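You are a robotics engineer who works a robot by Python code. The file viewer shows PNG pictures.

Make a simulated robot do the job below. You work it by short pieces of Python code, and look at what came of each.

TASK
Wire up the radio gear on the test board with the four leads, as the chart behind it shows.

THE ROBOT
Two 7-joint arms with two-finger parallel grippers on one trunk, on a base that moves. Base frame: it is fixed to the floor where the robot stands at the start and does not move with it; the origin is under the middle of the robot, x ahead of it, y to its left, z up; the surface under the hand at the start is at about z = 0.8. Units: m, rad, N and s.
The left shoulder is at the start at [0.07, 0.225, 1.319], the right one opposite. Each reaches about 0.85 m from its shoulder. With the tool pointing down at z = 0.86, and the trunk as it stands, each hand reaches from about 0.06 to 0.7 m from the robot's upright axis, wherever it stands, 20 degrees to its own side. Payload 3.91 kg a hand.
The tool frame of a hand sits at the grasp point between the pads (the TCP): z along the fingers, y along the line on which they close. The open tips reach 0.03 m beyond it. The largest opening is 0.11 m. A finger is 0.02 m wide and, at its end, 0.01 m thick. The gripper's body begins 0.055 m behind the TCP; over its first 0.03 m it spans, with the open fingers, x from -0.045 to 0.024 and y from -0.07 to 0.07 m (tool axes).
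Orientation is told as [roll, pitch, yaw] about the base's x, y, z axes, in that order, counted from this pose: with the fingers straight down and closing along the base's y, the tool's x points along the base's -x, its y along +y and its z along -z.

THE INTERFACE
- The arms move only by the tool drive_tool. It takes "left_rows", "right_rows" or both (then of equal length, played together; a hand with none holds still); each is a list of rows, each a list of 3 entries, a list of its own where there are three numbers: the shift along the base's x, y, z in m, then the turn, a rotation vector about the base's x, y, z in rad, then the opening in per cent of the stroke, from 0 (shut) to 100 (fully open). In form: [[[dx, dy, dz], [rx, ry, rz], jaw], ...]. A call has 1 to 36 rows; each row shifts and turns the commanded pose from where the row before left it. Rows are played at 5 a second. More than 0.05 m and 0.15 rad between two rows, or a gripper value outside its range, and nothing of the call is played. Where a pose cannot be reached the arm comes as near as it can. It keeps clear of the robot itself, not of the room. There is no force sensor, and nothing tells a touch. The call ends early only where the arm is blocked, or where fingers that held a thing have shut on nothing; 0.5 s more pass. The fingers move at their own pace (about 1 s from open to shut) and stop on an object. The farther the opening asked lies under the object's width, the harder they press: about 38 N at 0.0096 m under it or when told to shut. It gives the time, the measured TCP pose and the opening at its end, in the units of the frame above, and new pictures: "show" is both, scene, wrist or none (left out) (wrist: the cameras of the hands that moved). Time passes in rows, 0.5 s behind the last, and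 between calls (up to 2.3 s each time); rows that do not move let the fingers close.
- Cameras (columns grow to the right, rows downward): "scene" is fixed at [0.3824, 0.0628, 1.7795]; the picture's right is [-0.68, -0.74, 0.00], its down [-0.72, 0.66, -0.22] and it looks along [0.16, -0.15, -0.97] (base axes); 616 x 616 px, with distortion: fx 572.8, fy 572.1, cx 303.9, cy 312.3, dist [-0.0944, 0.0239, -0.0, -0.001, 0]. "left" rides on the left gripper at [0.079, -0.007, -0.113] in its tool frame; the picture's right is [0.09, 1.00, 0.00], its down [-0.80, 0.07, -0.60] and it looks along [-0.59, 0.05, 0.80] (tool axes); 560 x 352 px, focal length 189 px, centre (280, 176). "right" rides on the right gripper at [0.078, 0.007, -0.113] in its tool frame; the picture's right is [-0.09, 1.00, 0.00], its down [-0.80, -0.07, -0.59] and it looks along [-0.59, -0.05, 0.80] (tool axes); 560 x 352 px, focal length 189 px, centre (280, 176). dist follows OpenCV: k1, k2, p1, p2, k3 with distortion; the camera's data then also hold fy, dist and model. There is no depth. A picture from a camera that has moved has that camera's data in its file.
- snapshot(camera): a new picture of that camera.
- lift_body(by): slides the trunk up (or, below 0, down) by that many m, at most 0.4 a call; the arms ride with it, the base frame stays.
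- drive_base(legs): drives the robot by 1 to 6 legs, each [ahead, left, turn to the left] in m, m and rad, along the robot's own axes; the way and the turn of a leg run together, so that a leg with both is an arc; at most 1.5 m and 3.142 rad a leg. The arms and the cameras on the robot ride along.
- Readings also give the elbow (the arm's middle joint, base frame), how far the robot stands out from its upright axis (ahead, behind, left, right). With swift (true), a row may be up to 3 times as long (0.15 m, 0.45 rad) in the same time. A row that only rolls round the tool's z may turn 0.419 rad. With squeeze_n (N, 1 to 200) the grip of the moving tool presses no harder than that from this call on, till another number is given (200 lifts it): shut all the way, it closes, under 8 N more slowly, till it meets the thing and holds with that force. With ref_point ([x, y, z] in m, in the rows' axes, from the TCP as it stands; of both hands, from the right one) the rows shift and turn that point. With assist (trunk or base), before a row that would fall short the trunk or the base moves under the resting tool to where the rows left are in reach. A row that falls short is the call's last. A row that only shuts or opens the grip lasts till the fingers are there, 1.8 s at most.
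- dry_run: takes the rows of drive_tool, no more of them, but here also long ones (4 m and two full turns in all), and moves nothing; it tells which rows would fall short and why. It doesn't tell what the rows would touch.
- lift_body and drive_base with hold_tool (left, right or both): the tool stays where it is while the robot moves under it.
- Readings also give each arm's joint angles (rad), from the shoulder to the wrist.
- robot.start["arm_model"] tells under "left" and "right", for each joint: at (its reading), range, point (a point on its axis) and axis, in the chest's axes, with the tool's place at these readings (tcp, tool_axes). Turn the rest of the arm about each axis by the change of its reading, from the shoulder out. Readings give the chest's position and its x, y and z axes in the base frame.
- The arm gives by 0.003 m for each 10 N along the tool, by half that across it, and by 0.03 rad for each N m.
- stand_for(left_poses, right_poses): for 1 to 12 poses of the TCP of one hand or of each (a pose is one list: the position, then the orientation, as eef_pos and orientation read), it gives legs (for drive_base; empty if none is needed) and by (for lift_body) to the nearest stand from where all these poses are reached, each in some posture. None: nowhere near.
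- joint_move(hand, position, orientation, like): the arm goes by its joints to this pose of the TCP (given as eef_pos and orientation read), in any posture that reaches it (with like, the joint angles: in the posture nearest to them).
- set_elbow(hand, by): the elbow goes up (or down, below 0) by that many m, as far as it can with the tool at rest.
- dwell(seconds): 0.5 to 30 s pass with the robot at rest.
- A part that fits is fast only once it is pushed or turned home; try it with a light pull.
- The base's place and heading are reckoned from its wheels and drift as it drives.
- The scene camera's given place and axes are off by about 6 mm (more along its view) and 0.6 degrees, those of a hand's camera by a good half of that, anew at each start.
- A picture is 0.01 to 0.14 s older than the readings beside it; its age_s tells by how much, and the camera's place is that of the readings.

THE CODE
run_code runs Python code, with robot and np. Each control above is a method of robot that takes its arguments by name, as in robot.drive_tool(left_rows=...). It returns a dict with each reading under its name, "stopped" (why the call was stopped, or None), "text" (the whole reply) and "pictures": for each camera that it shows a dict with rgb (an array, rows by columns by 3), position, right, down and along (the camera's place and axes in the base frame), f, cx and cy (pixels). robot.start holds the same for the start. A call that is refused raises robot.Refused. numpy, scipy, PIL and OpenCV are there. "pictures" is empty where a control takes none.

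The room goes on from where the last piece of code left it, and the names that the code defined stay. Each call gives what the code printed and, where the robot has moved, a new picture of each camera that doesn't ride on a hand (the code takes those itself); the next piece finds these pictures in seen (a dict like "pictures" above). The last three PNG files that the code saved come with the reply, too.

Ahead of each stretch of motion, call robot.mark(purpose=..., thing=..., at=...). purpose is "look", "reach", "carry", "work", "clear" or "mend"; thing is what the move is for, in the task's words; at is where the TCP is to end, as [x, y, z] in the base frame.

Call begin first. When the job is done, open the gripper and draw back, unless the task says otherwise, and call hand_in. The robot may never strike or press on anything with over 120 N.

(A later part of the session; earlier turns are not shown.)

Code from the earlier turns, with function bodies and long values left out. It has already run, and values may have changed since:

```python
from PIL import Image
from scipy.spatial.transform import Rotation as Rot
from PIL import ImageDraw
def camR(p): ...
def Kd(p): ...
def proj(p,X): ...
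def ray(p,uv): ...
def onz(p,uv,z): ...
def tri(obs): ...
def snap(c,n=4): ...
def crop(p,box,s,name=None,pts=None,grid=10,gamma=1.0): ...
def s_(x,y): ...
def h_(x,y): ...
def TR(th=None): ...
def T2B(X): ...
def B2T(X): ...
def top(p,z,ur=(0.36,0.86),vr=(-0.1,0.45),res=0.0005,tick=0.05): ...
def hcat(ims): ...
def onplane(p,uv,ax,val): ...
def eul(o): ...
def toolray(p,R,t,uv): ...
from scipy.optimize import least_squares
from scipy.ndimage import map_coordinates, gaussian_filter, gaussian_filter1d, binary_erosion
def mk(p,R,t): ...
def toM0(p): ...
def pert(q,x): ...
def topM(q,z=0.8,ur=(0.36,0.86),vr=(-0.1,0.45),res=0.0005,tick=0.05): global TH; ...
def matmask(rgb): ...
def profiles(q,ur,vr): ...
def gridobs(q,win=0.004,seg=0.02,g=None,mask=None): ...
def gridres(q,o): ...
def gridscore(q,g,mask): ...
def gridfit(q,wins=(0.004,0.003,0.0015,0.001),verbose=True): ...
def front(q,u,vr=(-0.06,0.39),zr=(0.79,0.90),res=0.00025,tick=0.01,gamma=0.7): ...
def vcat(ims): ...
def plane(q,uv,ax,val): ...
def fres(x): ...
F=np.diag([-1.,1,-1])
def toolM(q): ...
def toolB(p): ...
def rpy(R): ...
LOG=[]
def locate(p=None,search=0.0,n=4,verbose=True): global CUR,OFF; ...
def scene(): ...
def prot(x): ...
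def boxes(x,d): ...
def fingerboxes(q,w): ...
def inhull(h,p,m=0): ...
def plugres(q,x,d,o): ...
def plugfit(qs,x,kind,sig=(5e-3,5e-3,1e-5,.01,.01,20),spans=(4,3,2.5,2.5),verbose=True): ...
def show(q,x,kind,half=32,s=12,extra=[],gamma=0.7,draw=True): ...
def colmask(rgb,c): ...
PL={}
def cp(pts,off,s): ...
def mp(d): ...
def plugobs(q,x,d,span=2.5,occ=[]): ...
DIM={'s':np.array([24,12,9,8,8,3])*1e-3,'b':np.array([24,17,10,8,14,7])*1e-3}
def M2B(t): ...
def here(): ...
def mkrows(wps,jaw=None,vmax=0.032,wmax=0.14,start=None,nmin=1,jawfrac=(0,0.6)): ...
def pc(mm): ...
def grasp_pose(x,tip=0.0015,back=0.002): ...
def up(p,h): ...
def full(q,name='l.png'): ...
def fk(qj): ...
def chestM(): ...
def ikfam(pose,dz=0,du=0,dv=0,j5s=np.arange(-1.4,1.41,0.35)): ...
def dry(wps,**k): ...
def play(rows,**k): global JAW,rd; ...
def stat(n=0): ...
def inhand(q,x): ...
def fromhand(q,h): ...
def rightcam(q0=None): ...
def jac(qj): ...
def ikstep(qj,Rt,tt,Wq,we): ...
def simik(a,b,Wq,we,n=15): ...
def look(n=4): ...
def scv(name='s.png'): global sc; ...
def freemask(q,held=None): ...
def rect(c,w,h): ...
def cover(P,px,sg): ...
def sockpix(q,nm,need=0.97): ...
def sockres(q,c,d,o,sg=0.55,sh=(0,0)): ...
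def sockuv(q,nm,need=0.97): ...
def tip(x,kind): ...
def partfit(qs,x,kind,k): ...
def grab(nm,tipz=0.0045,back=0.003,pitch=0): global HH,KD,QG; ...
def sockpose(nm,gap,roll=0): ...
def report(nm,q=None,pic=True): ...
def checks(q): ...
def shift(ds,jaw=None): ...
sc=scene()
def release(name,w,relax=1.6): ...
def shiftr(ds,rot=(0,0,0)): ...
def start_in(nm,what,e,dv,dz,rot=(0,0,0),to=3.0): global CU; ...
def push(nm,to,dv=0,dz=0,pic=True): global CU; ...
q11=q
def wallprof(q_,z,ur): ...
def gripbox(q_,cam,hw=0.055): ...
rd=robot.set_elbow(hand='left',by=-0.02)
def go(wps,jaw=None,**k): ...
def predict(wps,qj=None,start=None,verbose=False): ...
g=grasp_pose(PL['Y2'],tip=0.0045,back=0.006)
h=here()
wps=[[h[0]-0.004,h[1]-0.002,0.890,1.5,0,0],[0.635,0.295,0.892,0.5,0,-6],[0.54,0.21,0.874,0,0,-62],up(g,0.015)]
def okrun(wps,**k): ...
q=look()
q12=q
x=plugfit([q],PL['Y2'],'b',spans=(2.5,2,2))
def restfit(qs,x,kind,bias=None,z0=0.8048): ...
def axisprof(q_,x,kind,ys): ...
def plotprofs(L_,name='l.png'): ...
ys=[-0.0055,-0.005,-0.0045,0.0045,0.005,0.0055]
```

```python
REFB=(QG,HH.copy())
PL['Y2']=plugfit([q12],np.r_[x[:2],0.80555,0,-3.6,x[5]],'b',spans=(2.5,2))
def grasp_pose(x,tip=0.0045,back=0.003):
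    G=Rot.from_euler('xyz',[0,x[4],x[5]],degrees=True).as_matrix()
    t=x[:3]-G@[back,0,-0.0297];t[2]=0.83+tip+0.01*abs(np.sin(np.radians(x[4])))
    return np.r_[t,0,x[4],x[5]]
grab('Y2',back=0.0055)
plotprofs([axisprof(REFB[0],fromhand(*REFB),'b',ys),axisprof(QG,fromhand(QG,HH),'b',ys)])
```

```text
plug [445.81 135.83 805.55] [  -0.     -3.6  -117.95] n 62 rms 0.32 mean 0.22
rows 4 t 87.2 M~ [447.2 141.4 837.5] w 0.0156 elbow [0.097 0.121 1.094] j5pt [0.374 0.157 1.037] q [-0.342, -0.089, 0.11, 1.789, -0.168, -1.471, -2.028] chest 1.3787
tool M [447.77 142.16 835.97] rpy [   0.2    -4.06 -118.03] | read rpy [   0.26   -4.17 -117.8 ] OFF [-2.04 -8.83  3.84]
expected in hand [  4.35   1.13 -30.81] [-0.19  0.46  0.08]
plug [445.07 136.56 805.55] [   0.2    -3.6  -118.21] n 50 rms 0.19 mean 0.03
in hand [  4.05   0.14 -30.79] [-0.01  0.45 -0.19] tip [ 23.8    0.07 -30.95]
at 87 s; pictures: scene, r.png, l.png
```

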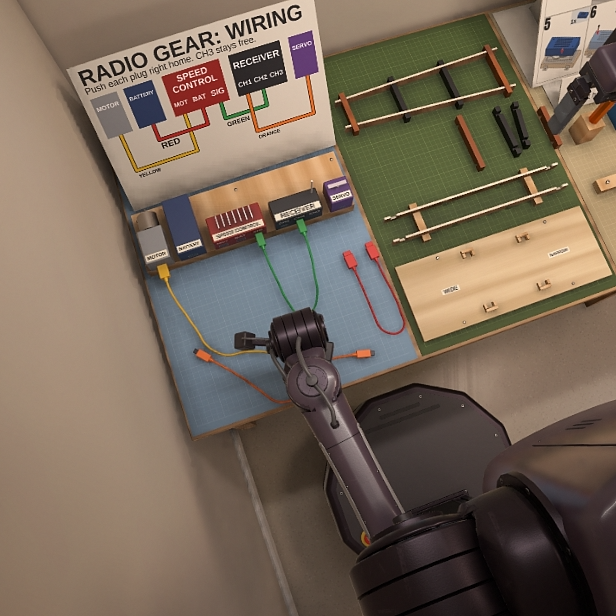

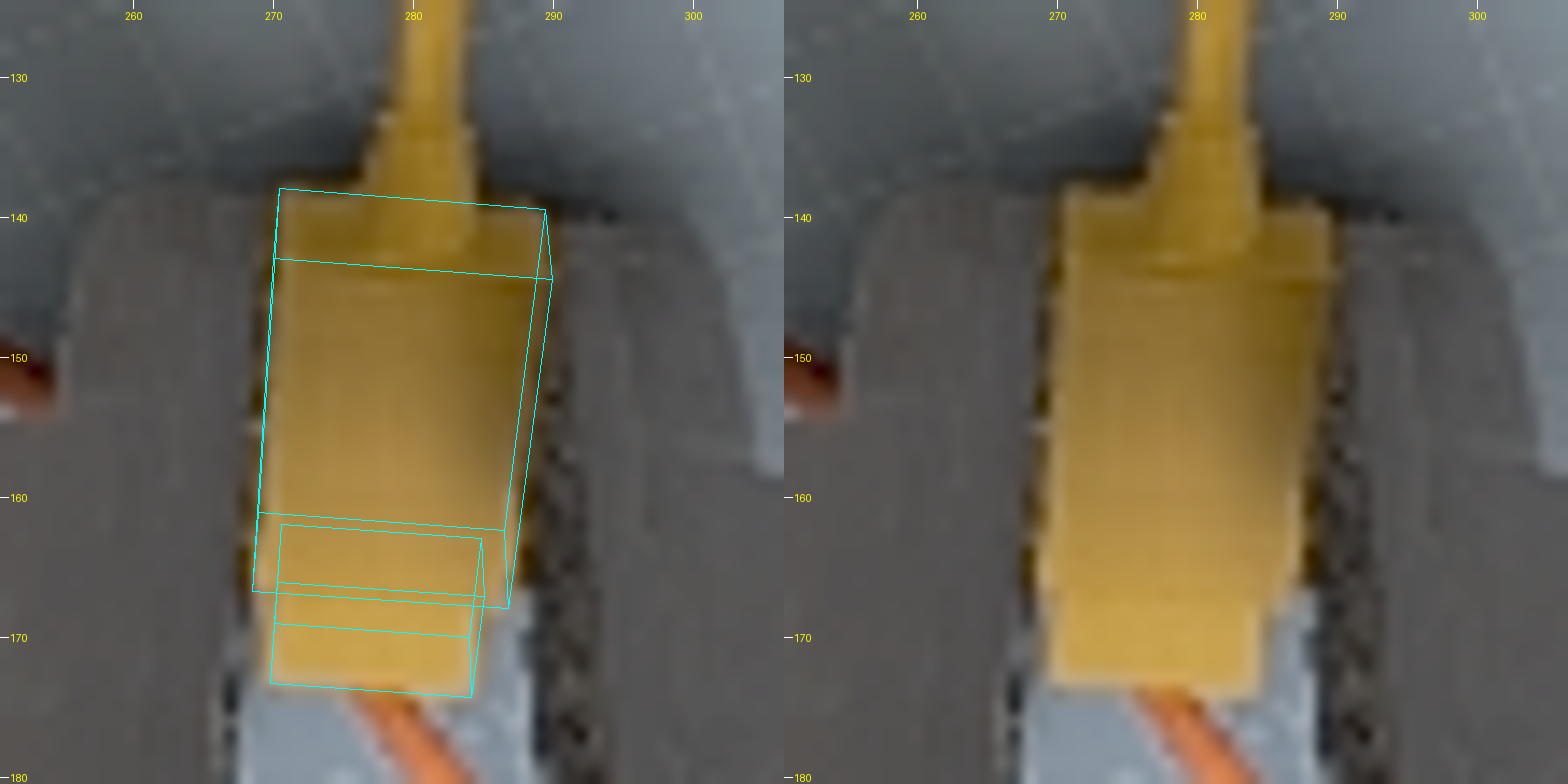

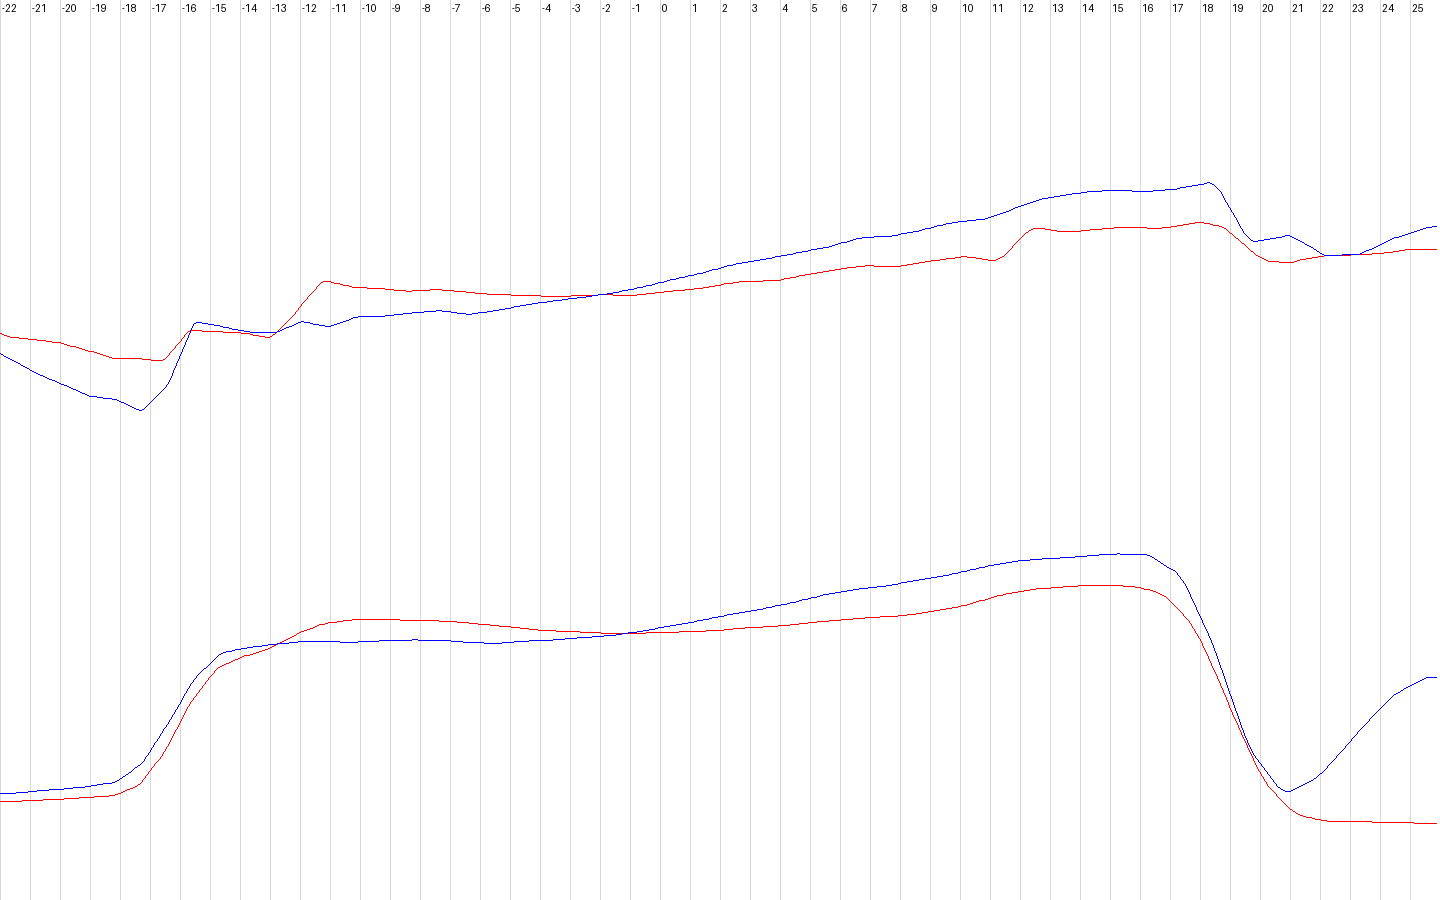

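```python
def predict(wps,qj=None,start=None,verbose=False):
    Q=mkrows(wps,start=start)[1];Rc,tc=chestM();qj=np.array(rd['left_joint angles'] if qj is None else qj)
    A=[]
    for p in Q:
        Rt=Rot.from_euler('xyz',p[3:],degrees=True).as_matrix()@F
        qj=ikstep(qj,Rc.T@Rt,(p[:3]-tc)@Rc,np.ones(7),0);P=fk(qj)[2]@Rc.T+tc;A.append(np.r_[qj,P[3,:2],P[4,1]])
    A=np.array(A);m=(A[:,1]+0.082+0.5*np.maximum(0,A[:,0]-0.3))
    if verbose:
        with np.printoptions(linewidth=200): print(np.c_[Q[:,[0,1,2,4,5]],A].round(2))
    print('pred',qj.round(2),'body margin %.3f'%m.min(),'elbow vmax %.3f'%A[:,8].max(),'j5pt vmax %.3f'%A[:,9].max(),'|j5| max %.2f'%abs(A[:,4]).max(),'j6 min %.2f'%A[:,5].min())
    return m.min()>=min(0.0,m[0]) and A[:,8].max()<0.28 and A[:,9].max()<0.338 and abs(A[:,4]).max()<1.3 and A[:,5].min()>=min(-1.62,A[0,5]) and abs(A[:,6]).max()<2.6
pre=sockpose('MOT',0.004)
wps=[[0.455,0.142,0.853,0,0,-111],[0.50,0.143,0.868,0,0,-85],[0.56,0.155,0.876,0,0,-52],[0.62,0.19,0.876,0,0,-17],pre]
okrun(wps)
robot.mark(purpose='carry',thing='yellow lead to speed control MOT',at=M2B(pre))
go(wps)
q=look(6);e=report('MOT');checks(q);scv();full(q)
```

```text
pred [ 0.42 -0.04  0.11  1.07  0.7  -1.45 -0.78] body margin 0.002 elbow vmax 0.149 j5pt vmax 0.160 |j5| max 0.70 j6 min -1.58
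pred [ 0.42 -0.04  0.11  1.07  0.7  -1.45 -0.78] body margin 0.002 elbow vmax 0.149 j5pt vmax 0.160 |j5| max 0.70 j6 min -1.58
rows 17 t 91.0 M~ [653.  212.8 873.8] w 0.0156 elbow [0.317 0.137 1.114] j5pt [0.599 0.158 1.073] q [0.41, -0.045, 0.112, 1.093, 0.78, -1.454, -0.862] chest 1.3773
tool M [651.81 210.9  872.69] rpy [-0.3  -0.26  0.18] | read rpy [-0.17 -0.46  0.37] OFF [ -1.44 -12.05   2.28]
tip-socket mm [-4.08 -2.26 -1.07] plug rpy [-0.31  0.19 -0.  ]
   MOTOR [ 2.01 -0.4 ]   BATTERY [ 0.07 -0.06]   SIG [-0.55  1.46]   CH1 [-0.01  0.02]   CH2 [-0.74  1.95]   SERVO [-0.13 -0.07]
at 91 s; pictures: scene, r.png, s.png, l.png
```

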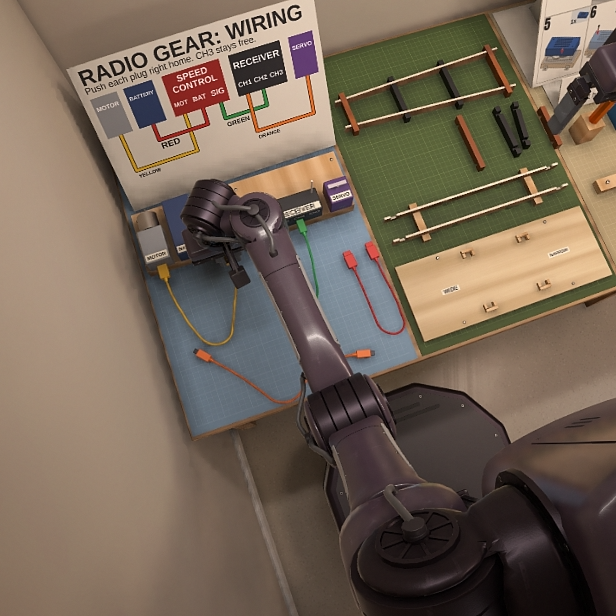

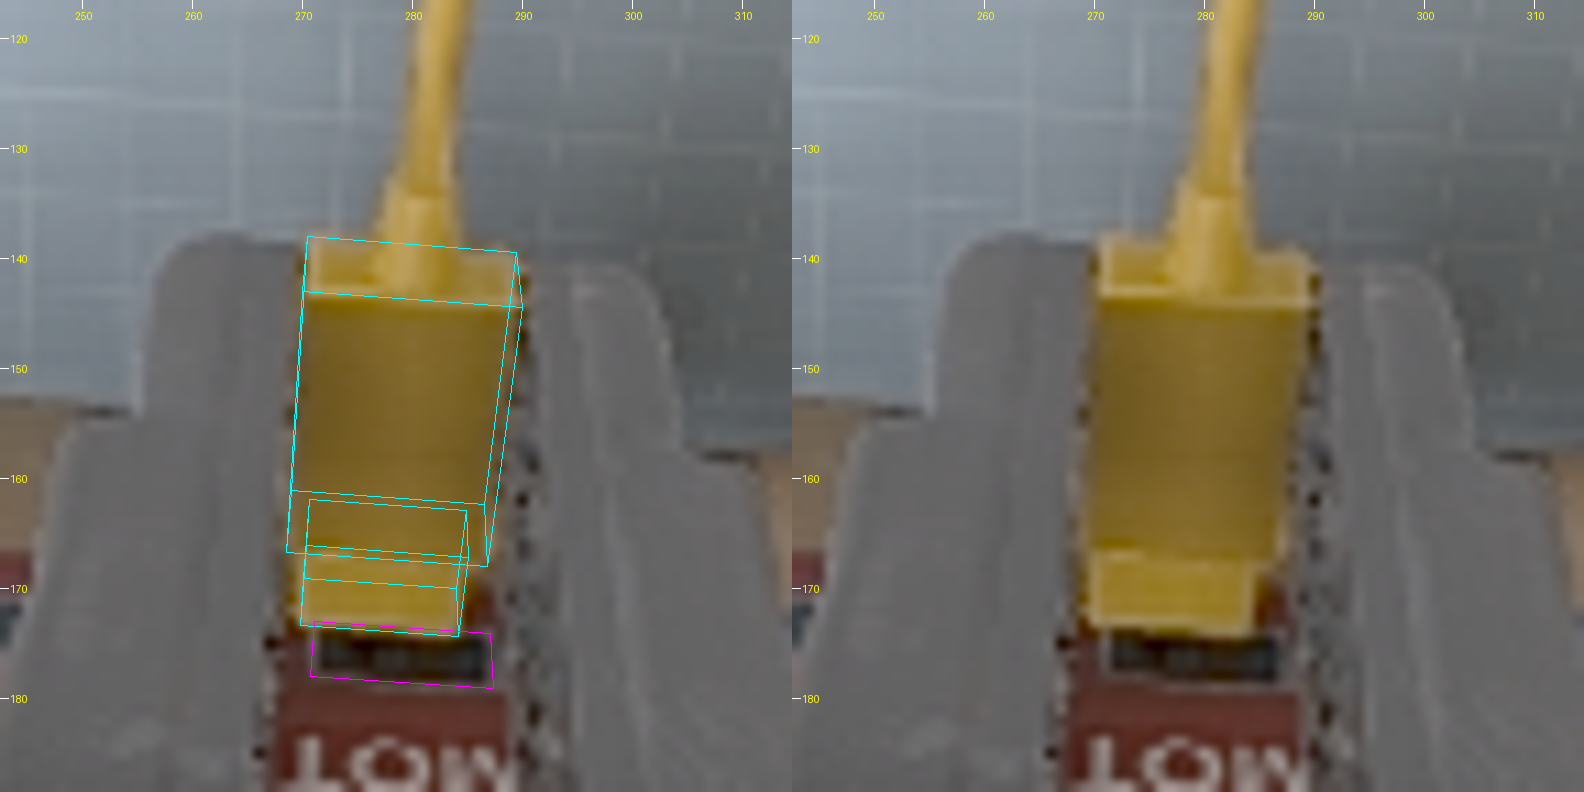

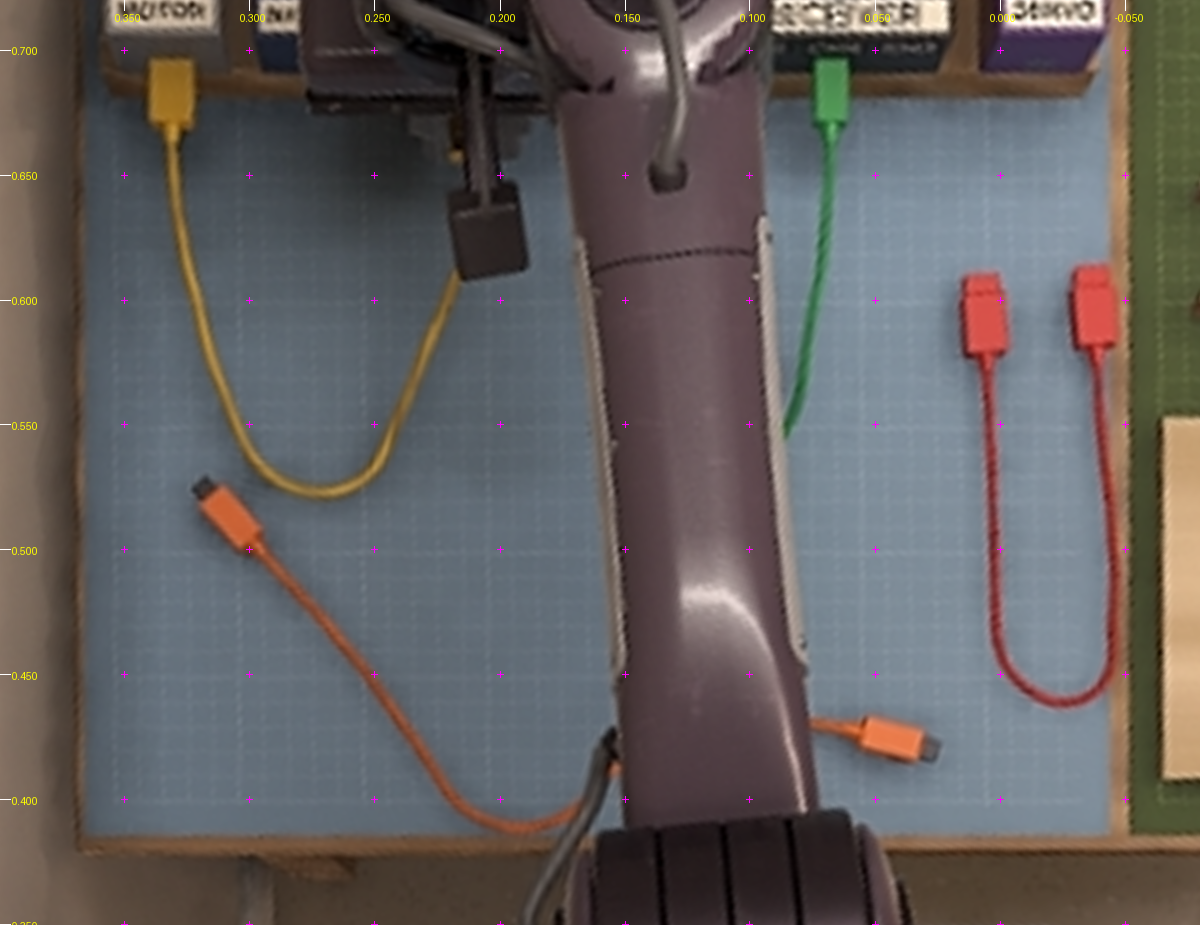

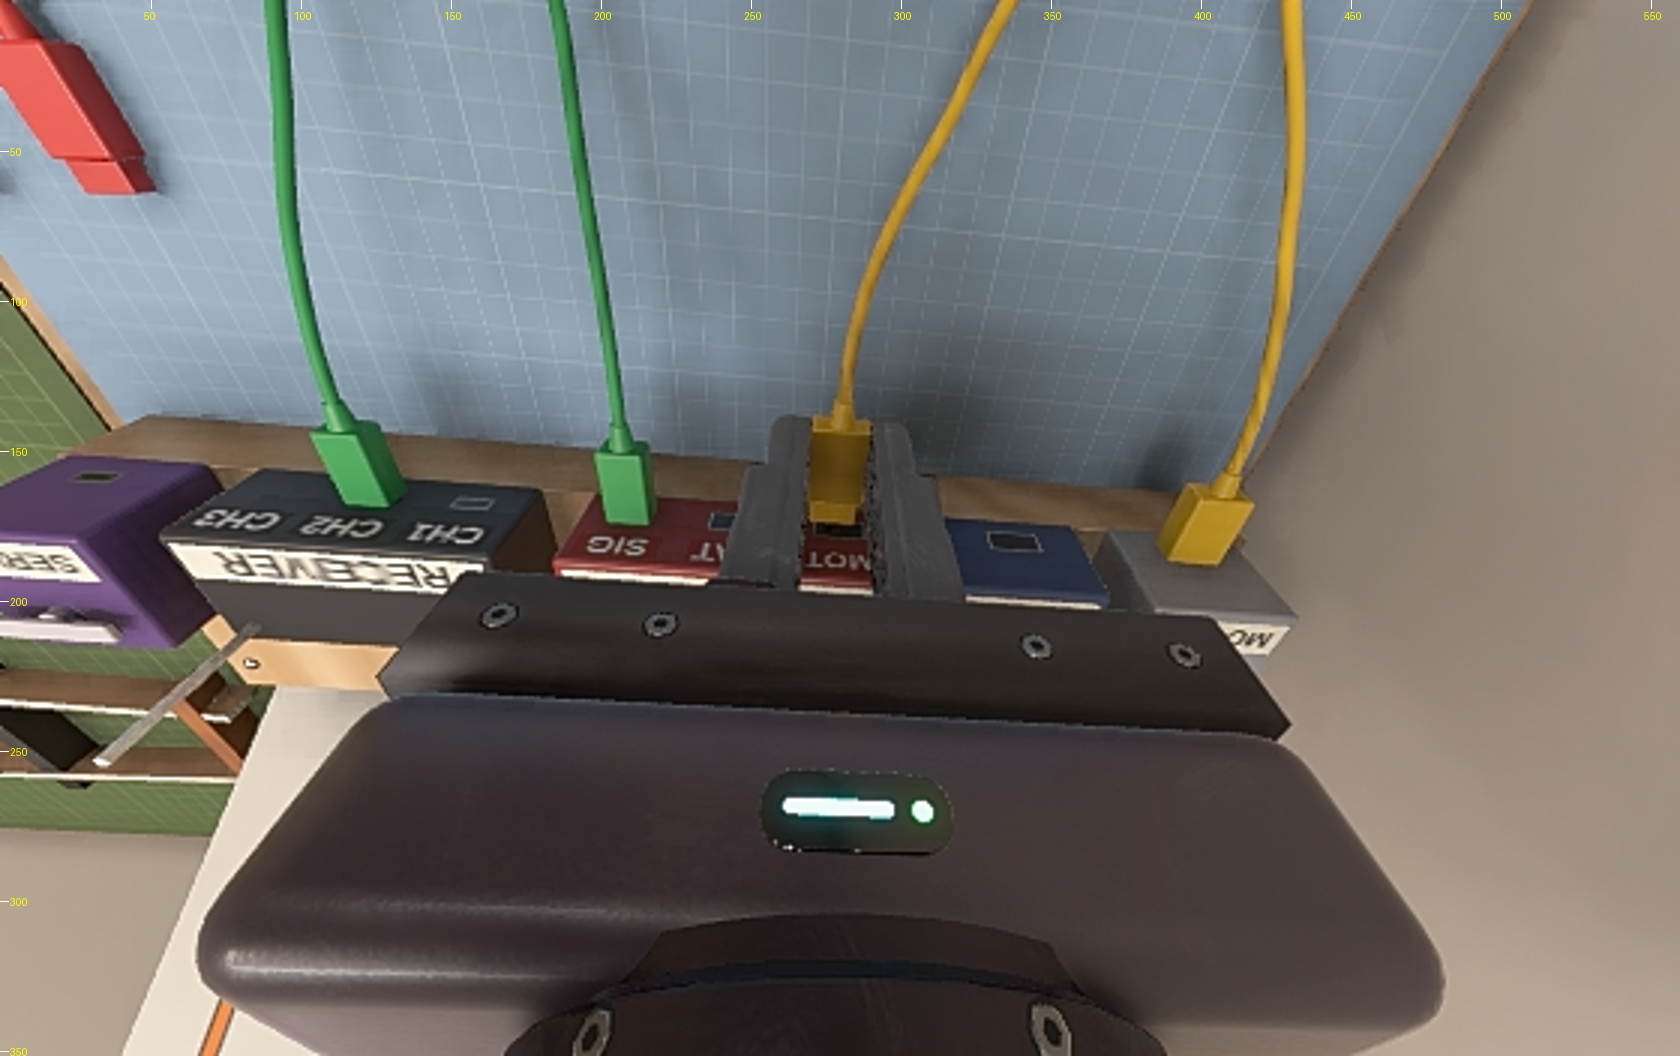

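```python
qm=[a for a in LOG if abs(a['tool'][1][0]-0.64835)<1e-4][-1];REFB2=(qm,REFB[1])
plotprofs([axisprof(qm,fromhand(*REFB2),'b',ys),axisprof(q,fromhand(q,HH),'b',ys)])
robot.mark(purpose='work',thing='yellow plug into speed control MOT',at=M2B(sockpose('MOT',-0.0084)))
shiftr([[0.8,1.5,0.8],[0.9,0.8,0.4],[0.8,0,0]],rot=(0.3,-0.5,-0.1))
q=look(6);e=report('MOT')
```

```text
rows 3 t 91.8 M~ [654.5 212.2 870.6] w 0.0156 elbow [0.317 0.133 1.112] j5pt [0.599 0.155 1.072] q [0.408, -0.047, 0.117, 1.098, 0.777, -1.443, -0.862] chest 1.3773
tool M [652.77 213.33 872.54] rpy [ 0.03 -0.76  0.19] | read rpy [ 0.08 -0.91  0.42] OFF [ -3.05 -12.02   3.58]
tip-socket mm [-2.84  0.35 -1.  ] plug rpy [ 0.02 -0.31  0.01]
at 92 s; pictures: scene, l.png, r.png
```

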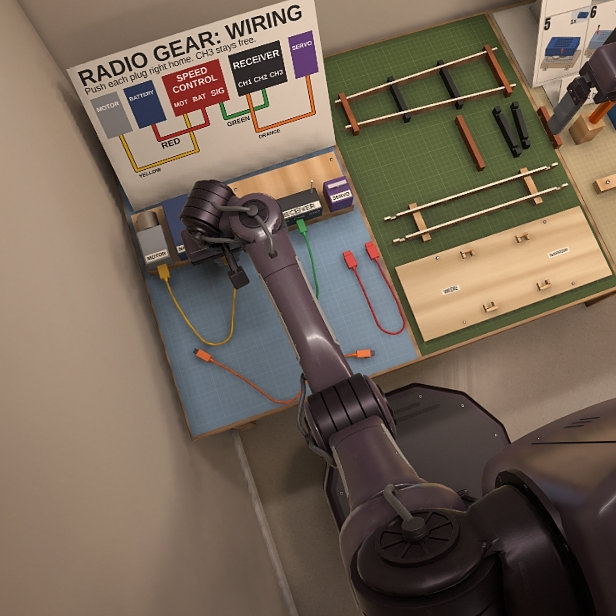

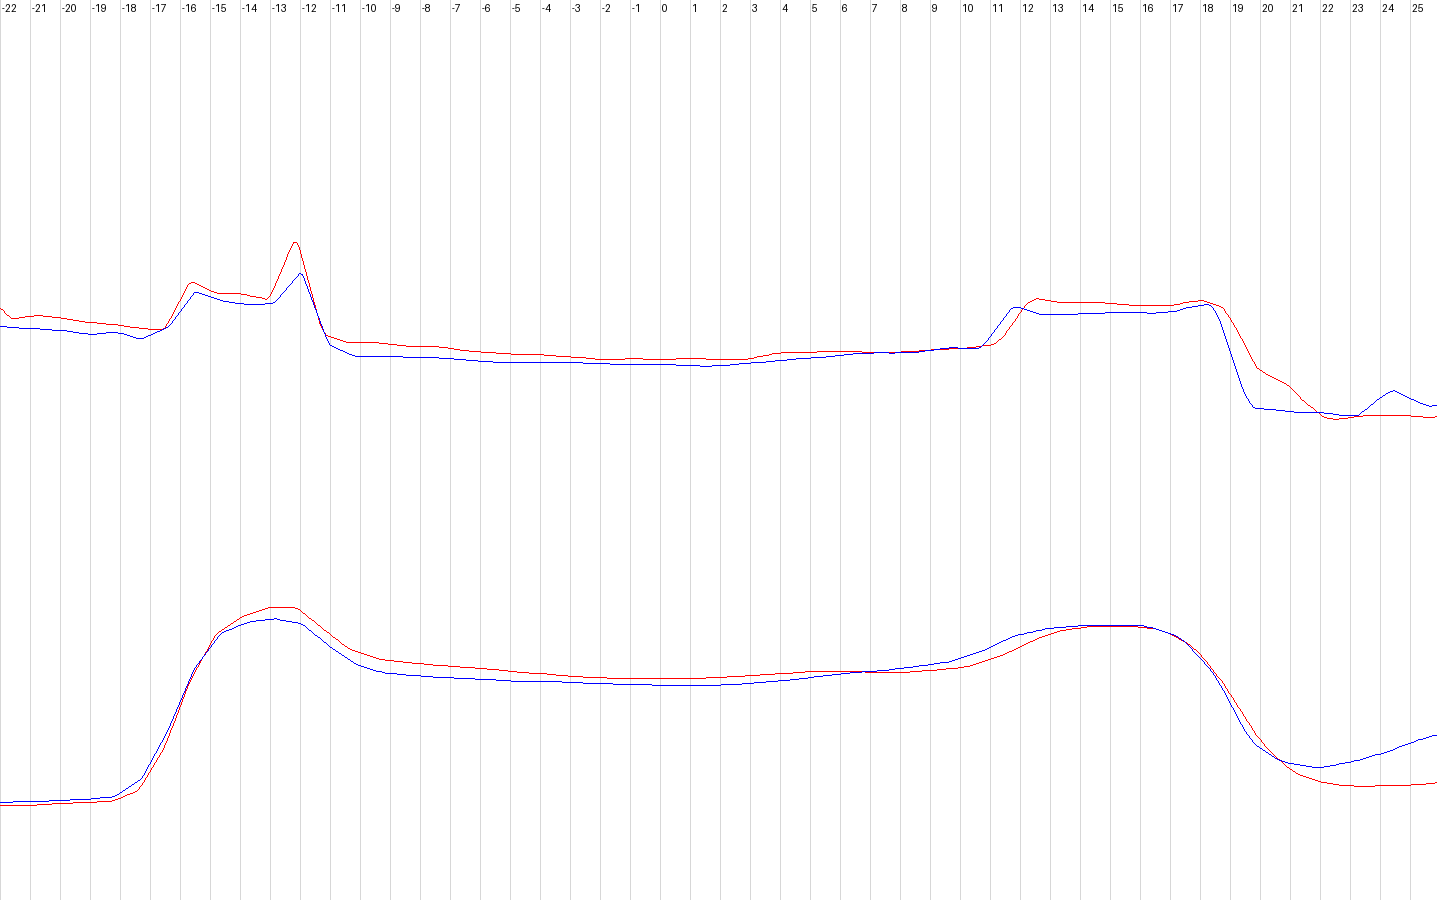

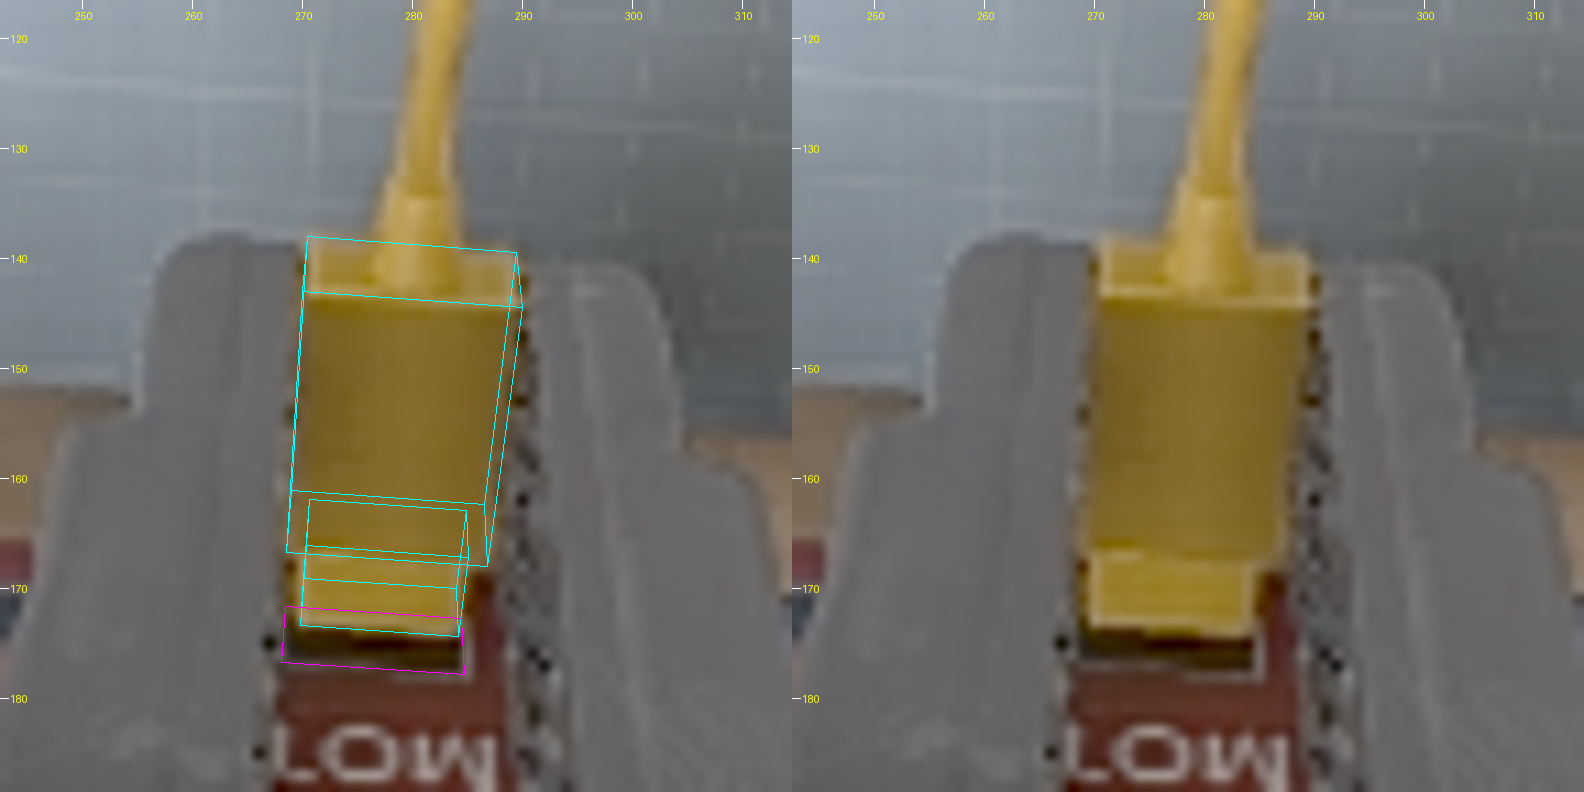

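```python
HH=HH+np.array([0.00005,0,-0.00036,0,1.7,0]);e=report('MOT',pic=False)
shiftr([[0.7,-0.2,1.0],[0.8,0,0.65],[0.7,0,0]],rot=(0,-1.6,-0.1))
q=look(6);e=report('MOT')
```

```text
tip-socket mm [-2.79  0.35 -1.95] plug rpy [0.02 1.39 0.01]
rows 3 t 92.9 M~ [652.8 211.4 874.4] w 0.0156 elbow [0.312 0.13  1.112] j5pt [0.594 0.155 1.075] q [0.394, -0.059, 0.131, 1.126, 0.77, -1.422, -0.869] chest 1.3773
tool M [653.94 212.34 874.02] rpy [ 0.04 -2.33  0.15] | read rpy [ 0.07 -2.46  0.39] OFF [ -3.4  -11.56   3.74]
tip-socket mm [-0.78 -0.64  0.2 ] plug rpy [ 0.04 -0.17 -0.04]
at 93 s; pictures: scene, r.png
```

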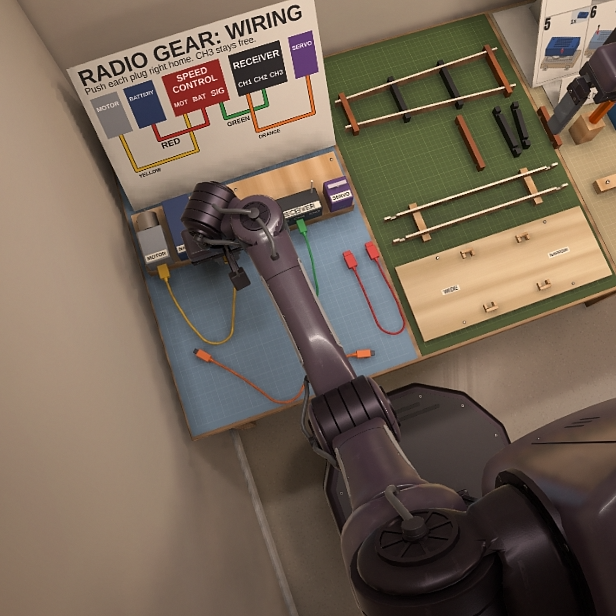

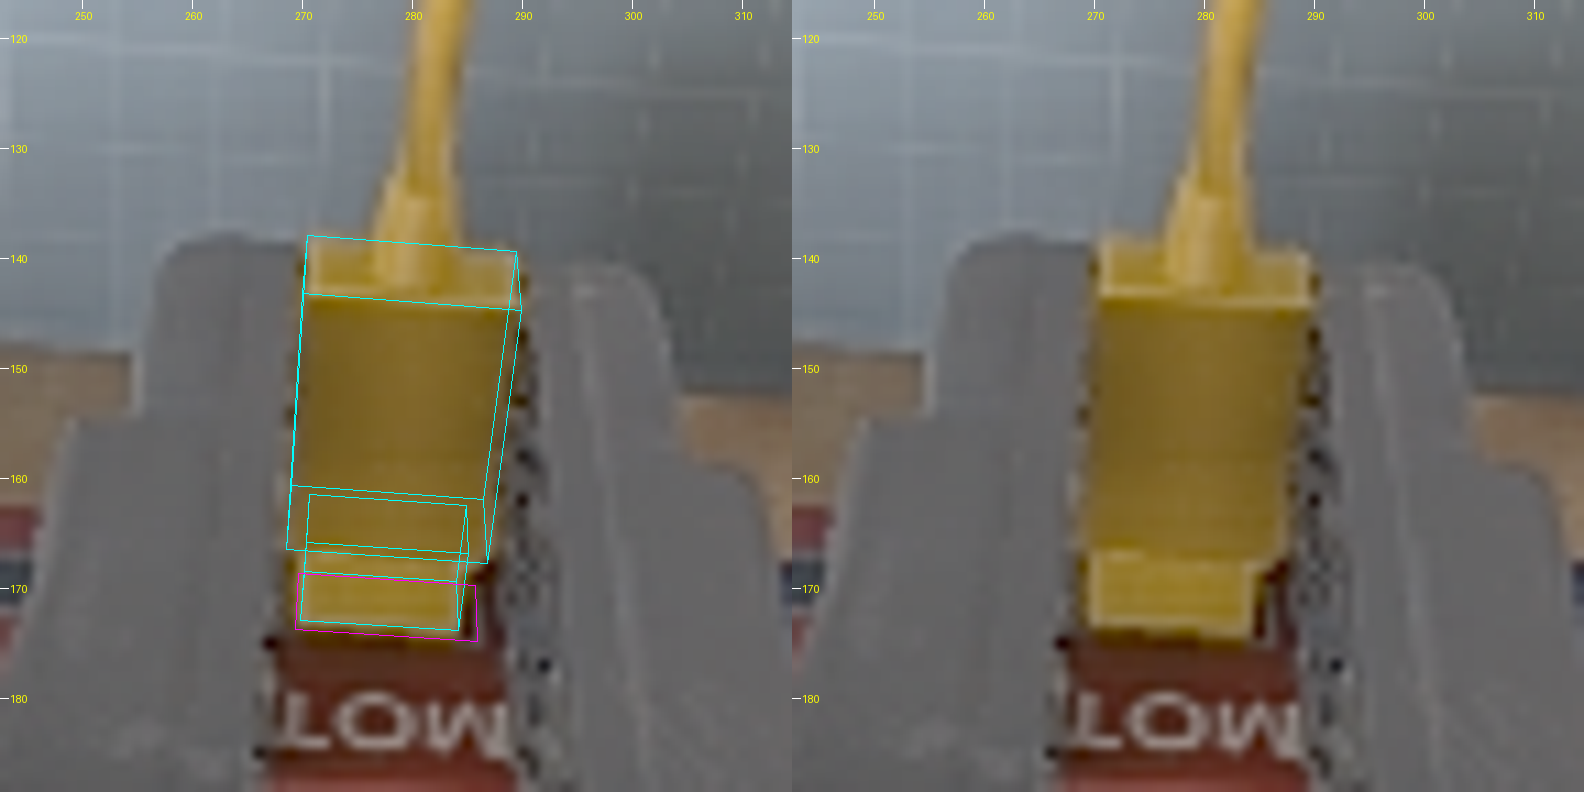

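```python
import inspect
e=report('MOT')
print(e)
```

```text
tip-socket mm [-0.78 -0.64  0.2 ] plug rpy [ 0.04 -0.17 -0.04]
[-0.0008 -0.0006  0.0002]
at 93 s; pictures: r.png
```

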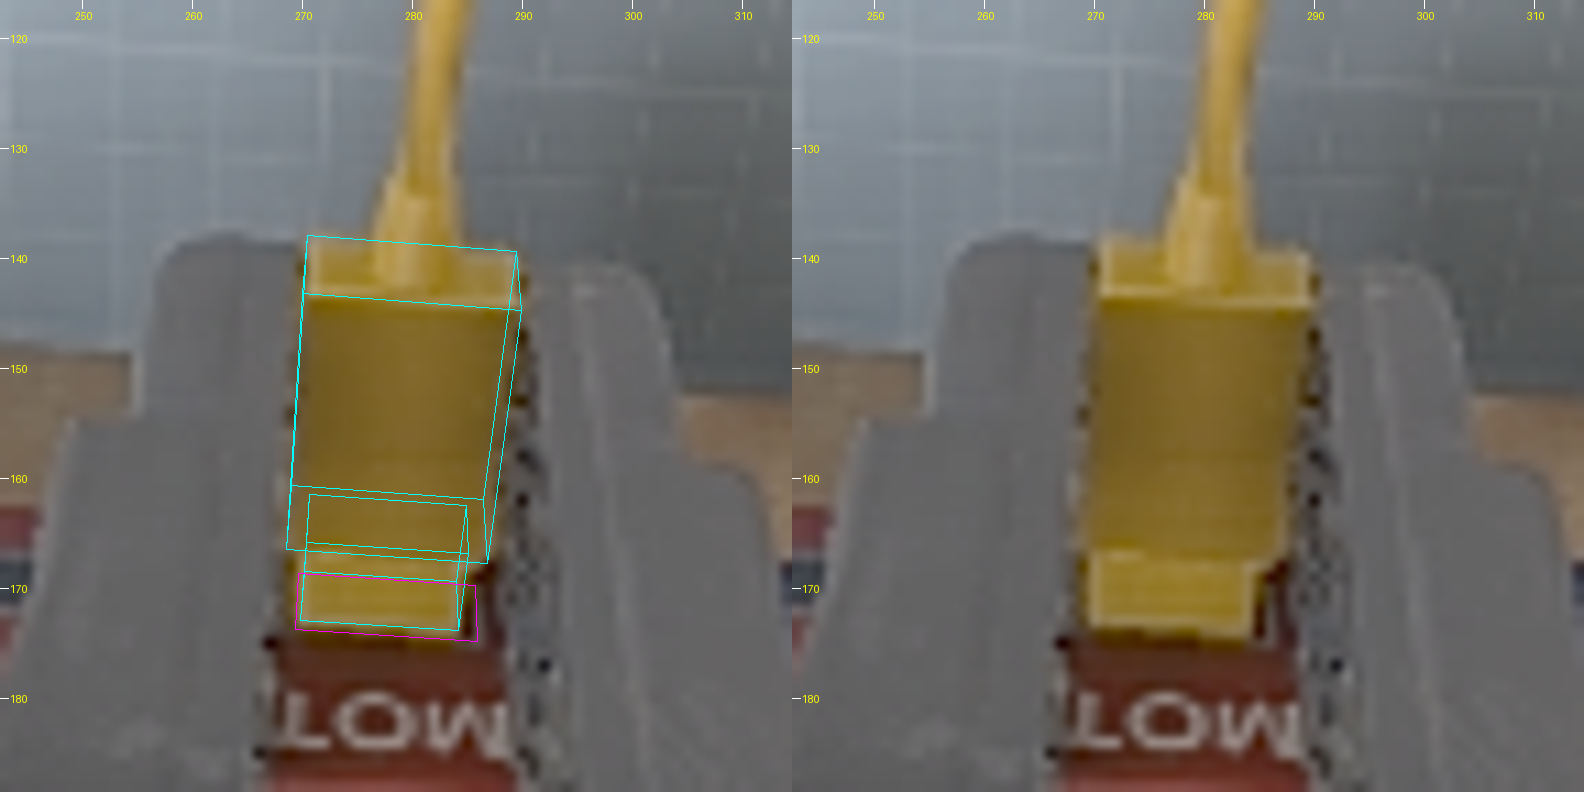

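```python
CU=3.0
shiftr([[0.6,0.62,-0.4],[1.0,0,0],[1.1,0,0],[1.1,0,0]])
q=look(6);e=report('MOT')
```

```text
rows 4 t 93.9 M~ [656.2 211.4 872.9] w 0.0156 elbow [0.315 0.13  1.114] j5pt [0.597 0.157 1.074] q [0.41, -0.059, 0.14, 1.1, 0.759, -1.415, -0.864] chest 1.3773
tool M [656.83 213.38 872.82] rpy [-0.01 -2.07  0.15] | read rpy [ 0.17 -2.22  0.39] OFF [ -3.97 -11.76   3.77]
tip-socket mm [ 1.97  0.37 -1.11] plug rpy [-0.01  0.09 -0.04]
at 94 s; pictures: scene, r.png
```

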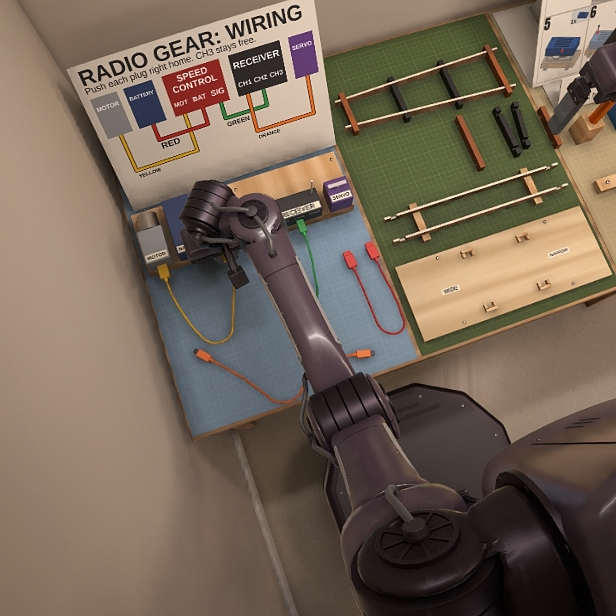

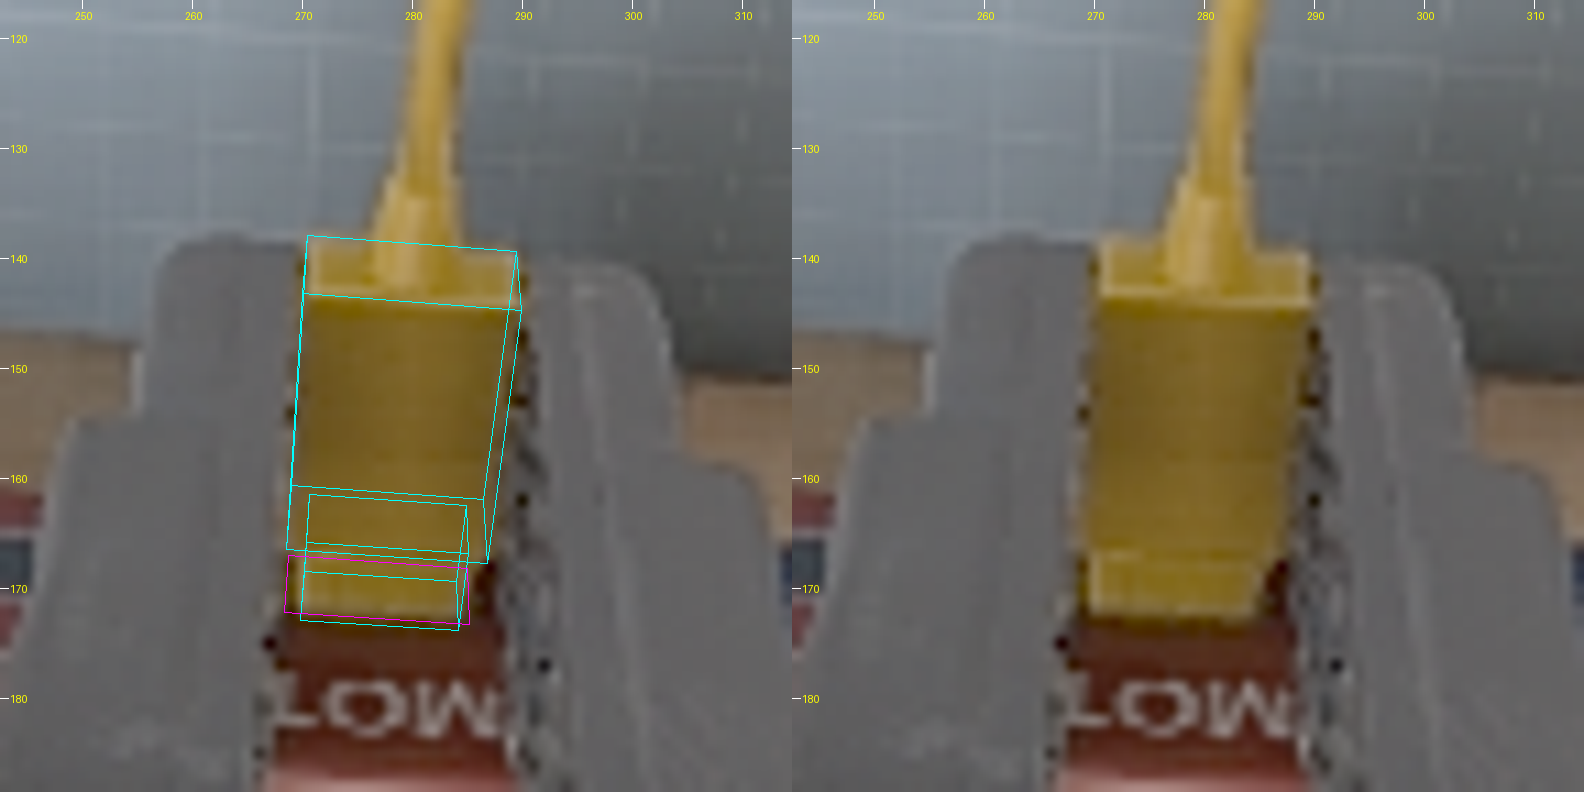

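```python
e=push('MOT',17.0,dv=-0.1,dz=0.3)
```

```text
rows 7 t 95.5 M~ [661.1 212.7 874.4] w 0.0156 elbow [0.325 0.133 1.123] j5pt [0.606 0.159 1.076] q [0.464, -0.052, 0.145, 1.019, 0.744, -1.412, -0.841] chest 1.3774
tool M [663.83 213.18 873.23] rpy [-0.18 -1.07  0.46] | read rpy [-0.03 -1.13  0.66] OFF [ -3.14 -11.64   2.87]
tip-socket mm [ 8.43  0.2  -1.13] plug rpy [-0.19  1.09  0.26]
at 96 s; pictures: scene, r.png
```

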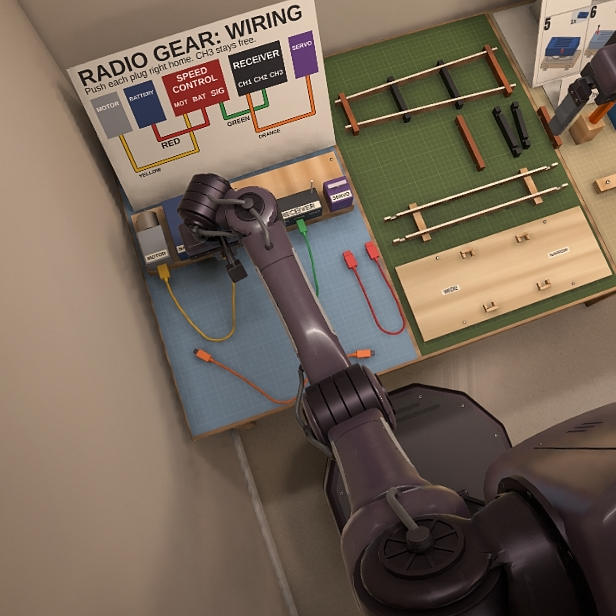

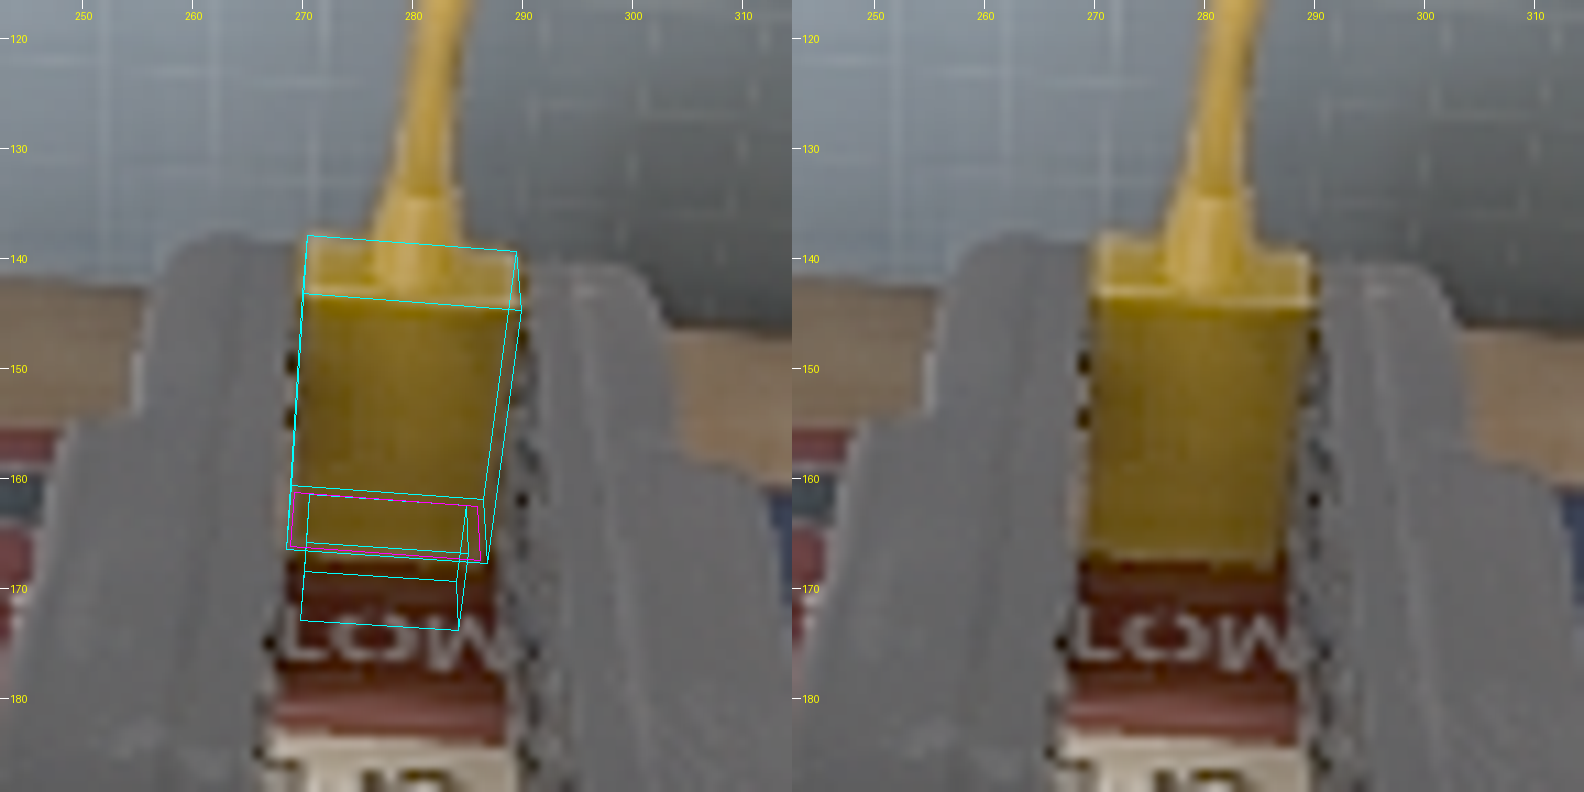

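```python
e=push('MOT',6.3)
```

```text
rows 5 t 96.8 M~ [662.1 213.1 872.2] w 0.0156 elbow [0.319 0.131 1.114] j5pt [0.601 0.157 1.074] q [0.422, -0.061, 0.143, 1.086, 0.749, -1.405, -0.855] chest 1.377
tool M [663.03 213.11 872.8 ] rpy [ 0.11 -2.31  0.12] | read rpy [ 0.2  -2.54  0.26] OFF [ -2.91 -12.03   3.19]
tip-socket mm [ 8.31  0.15 -1.02] plug rpy [ 0.1  -0.16 -0.06]
at 97 s; pictures: scene, r.png
```

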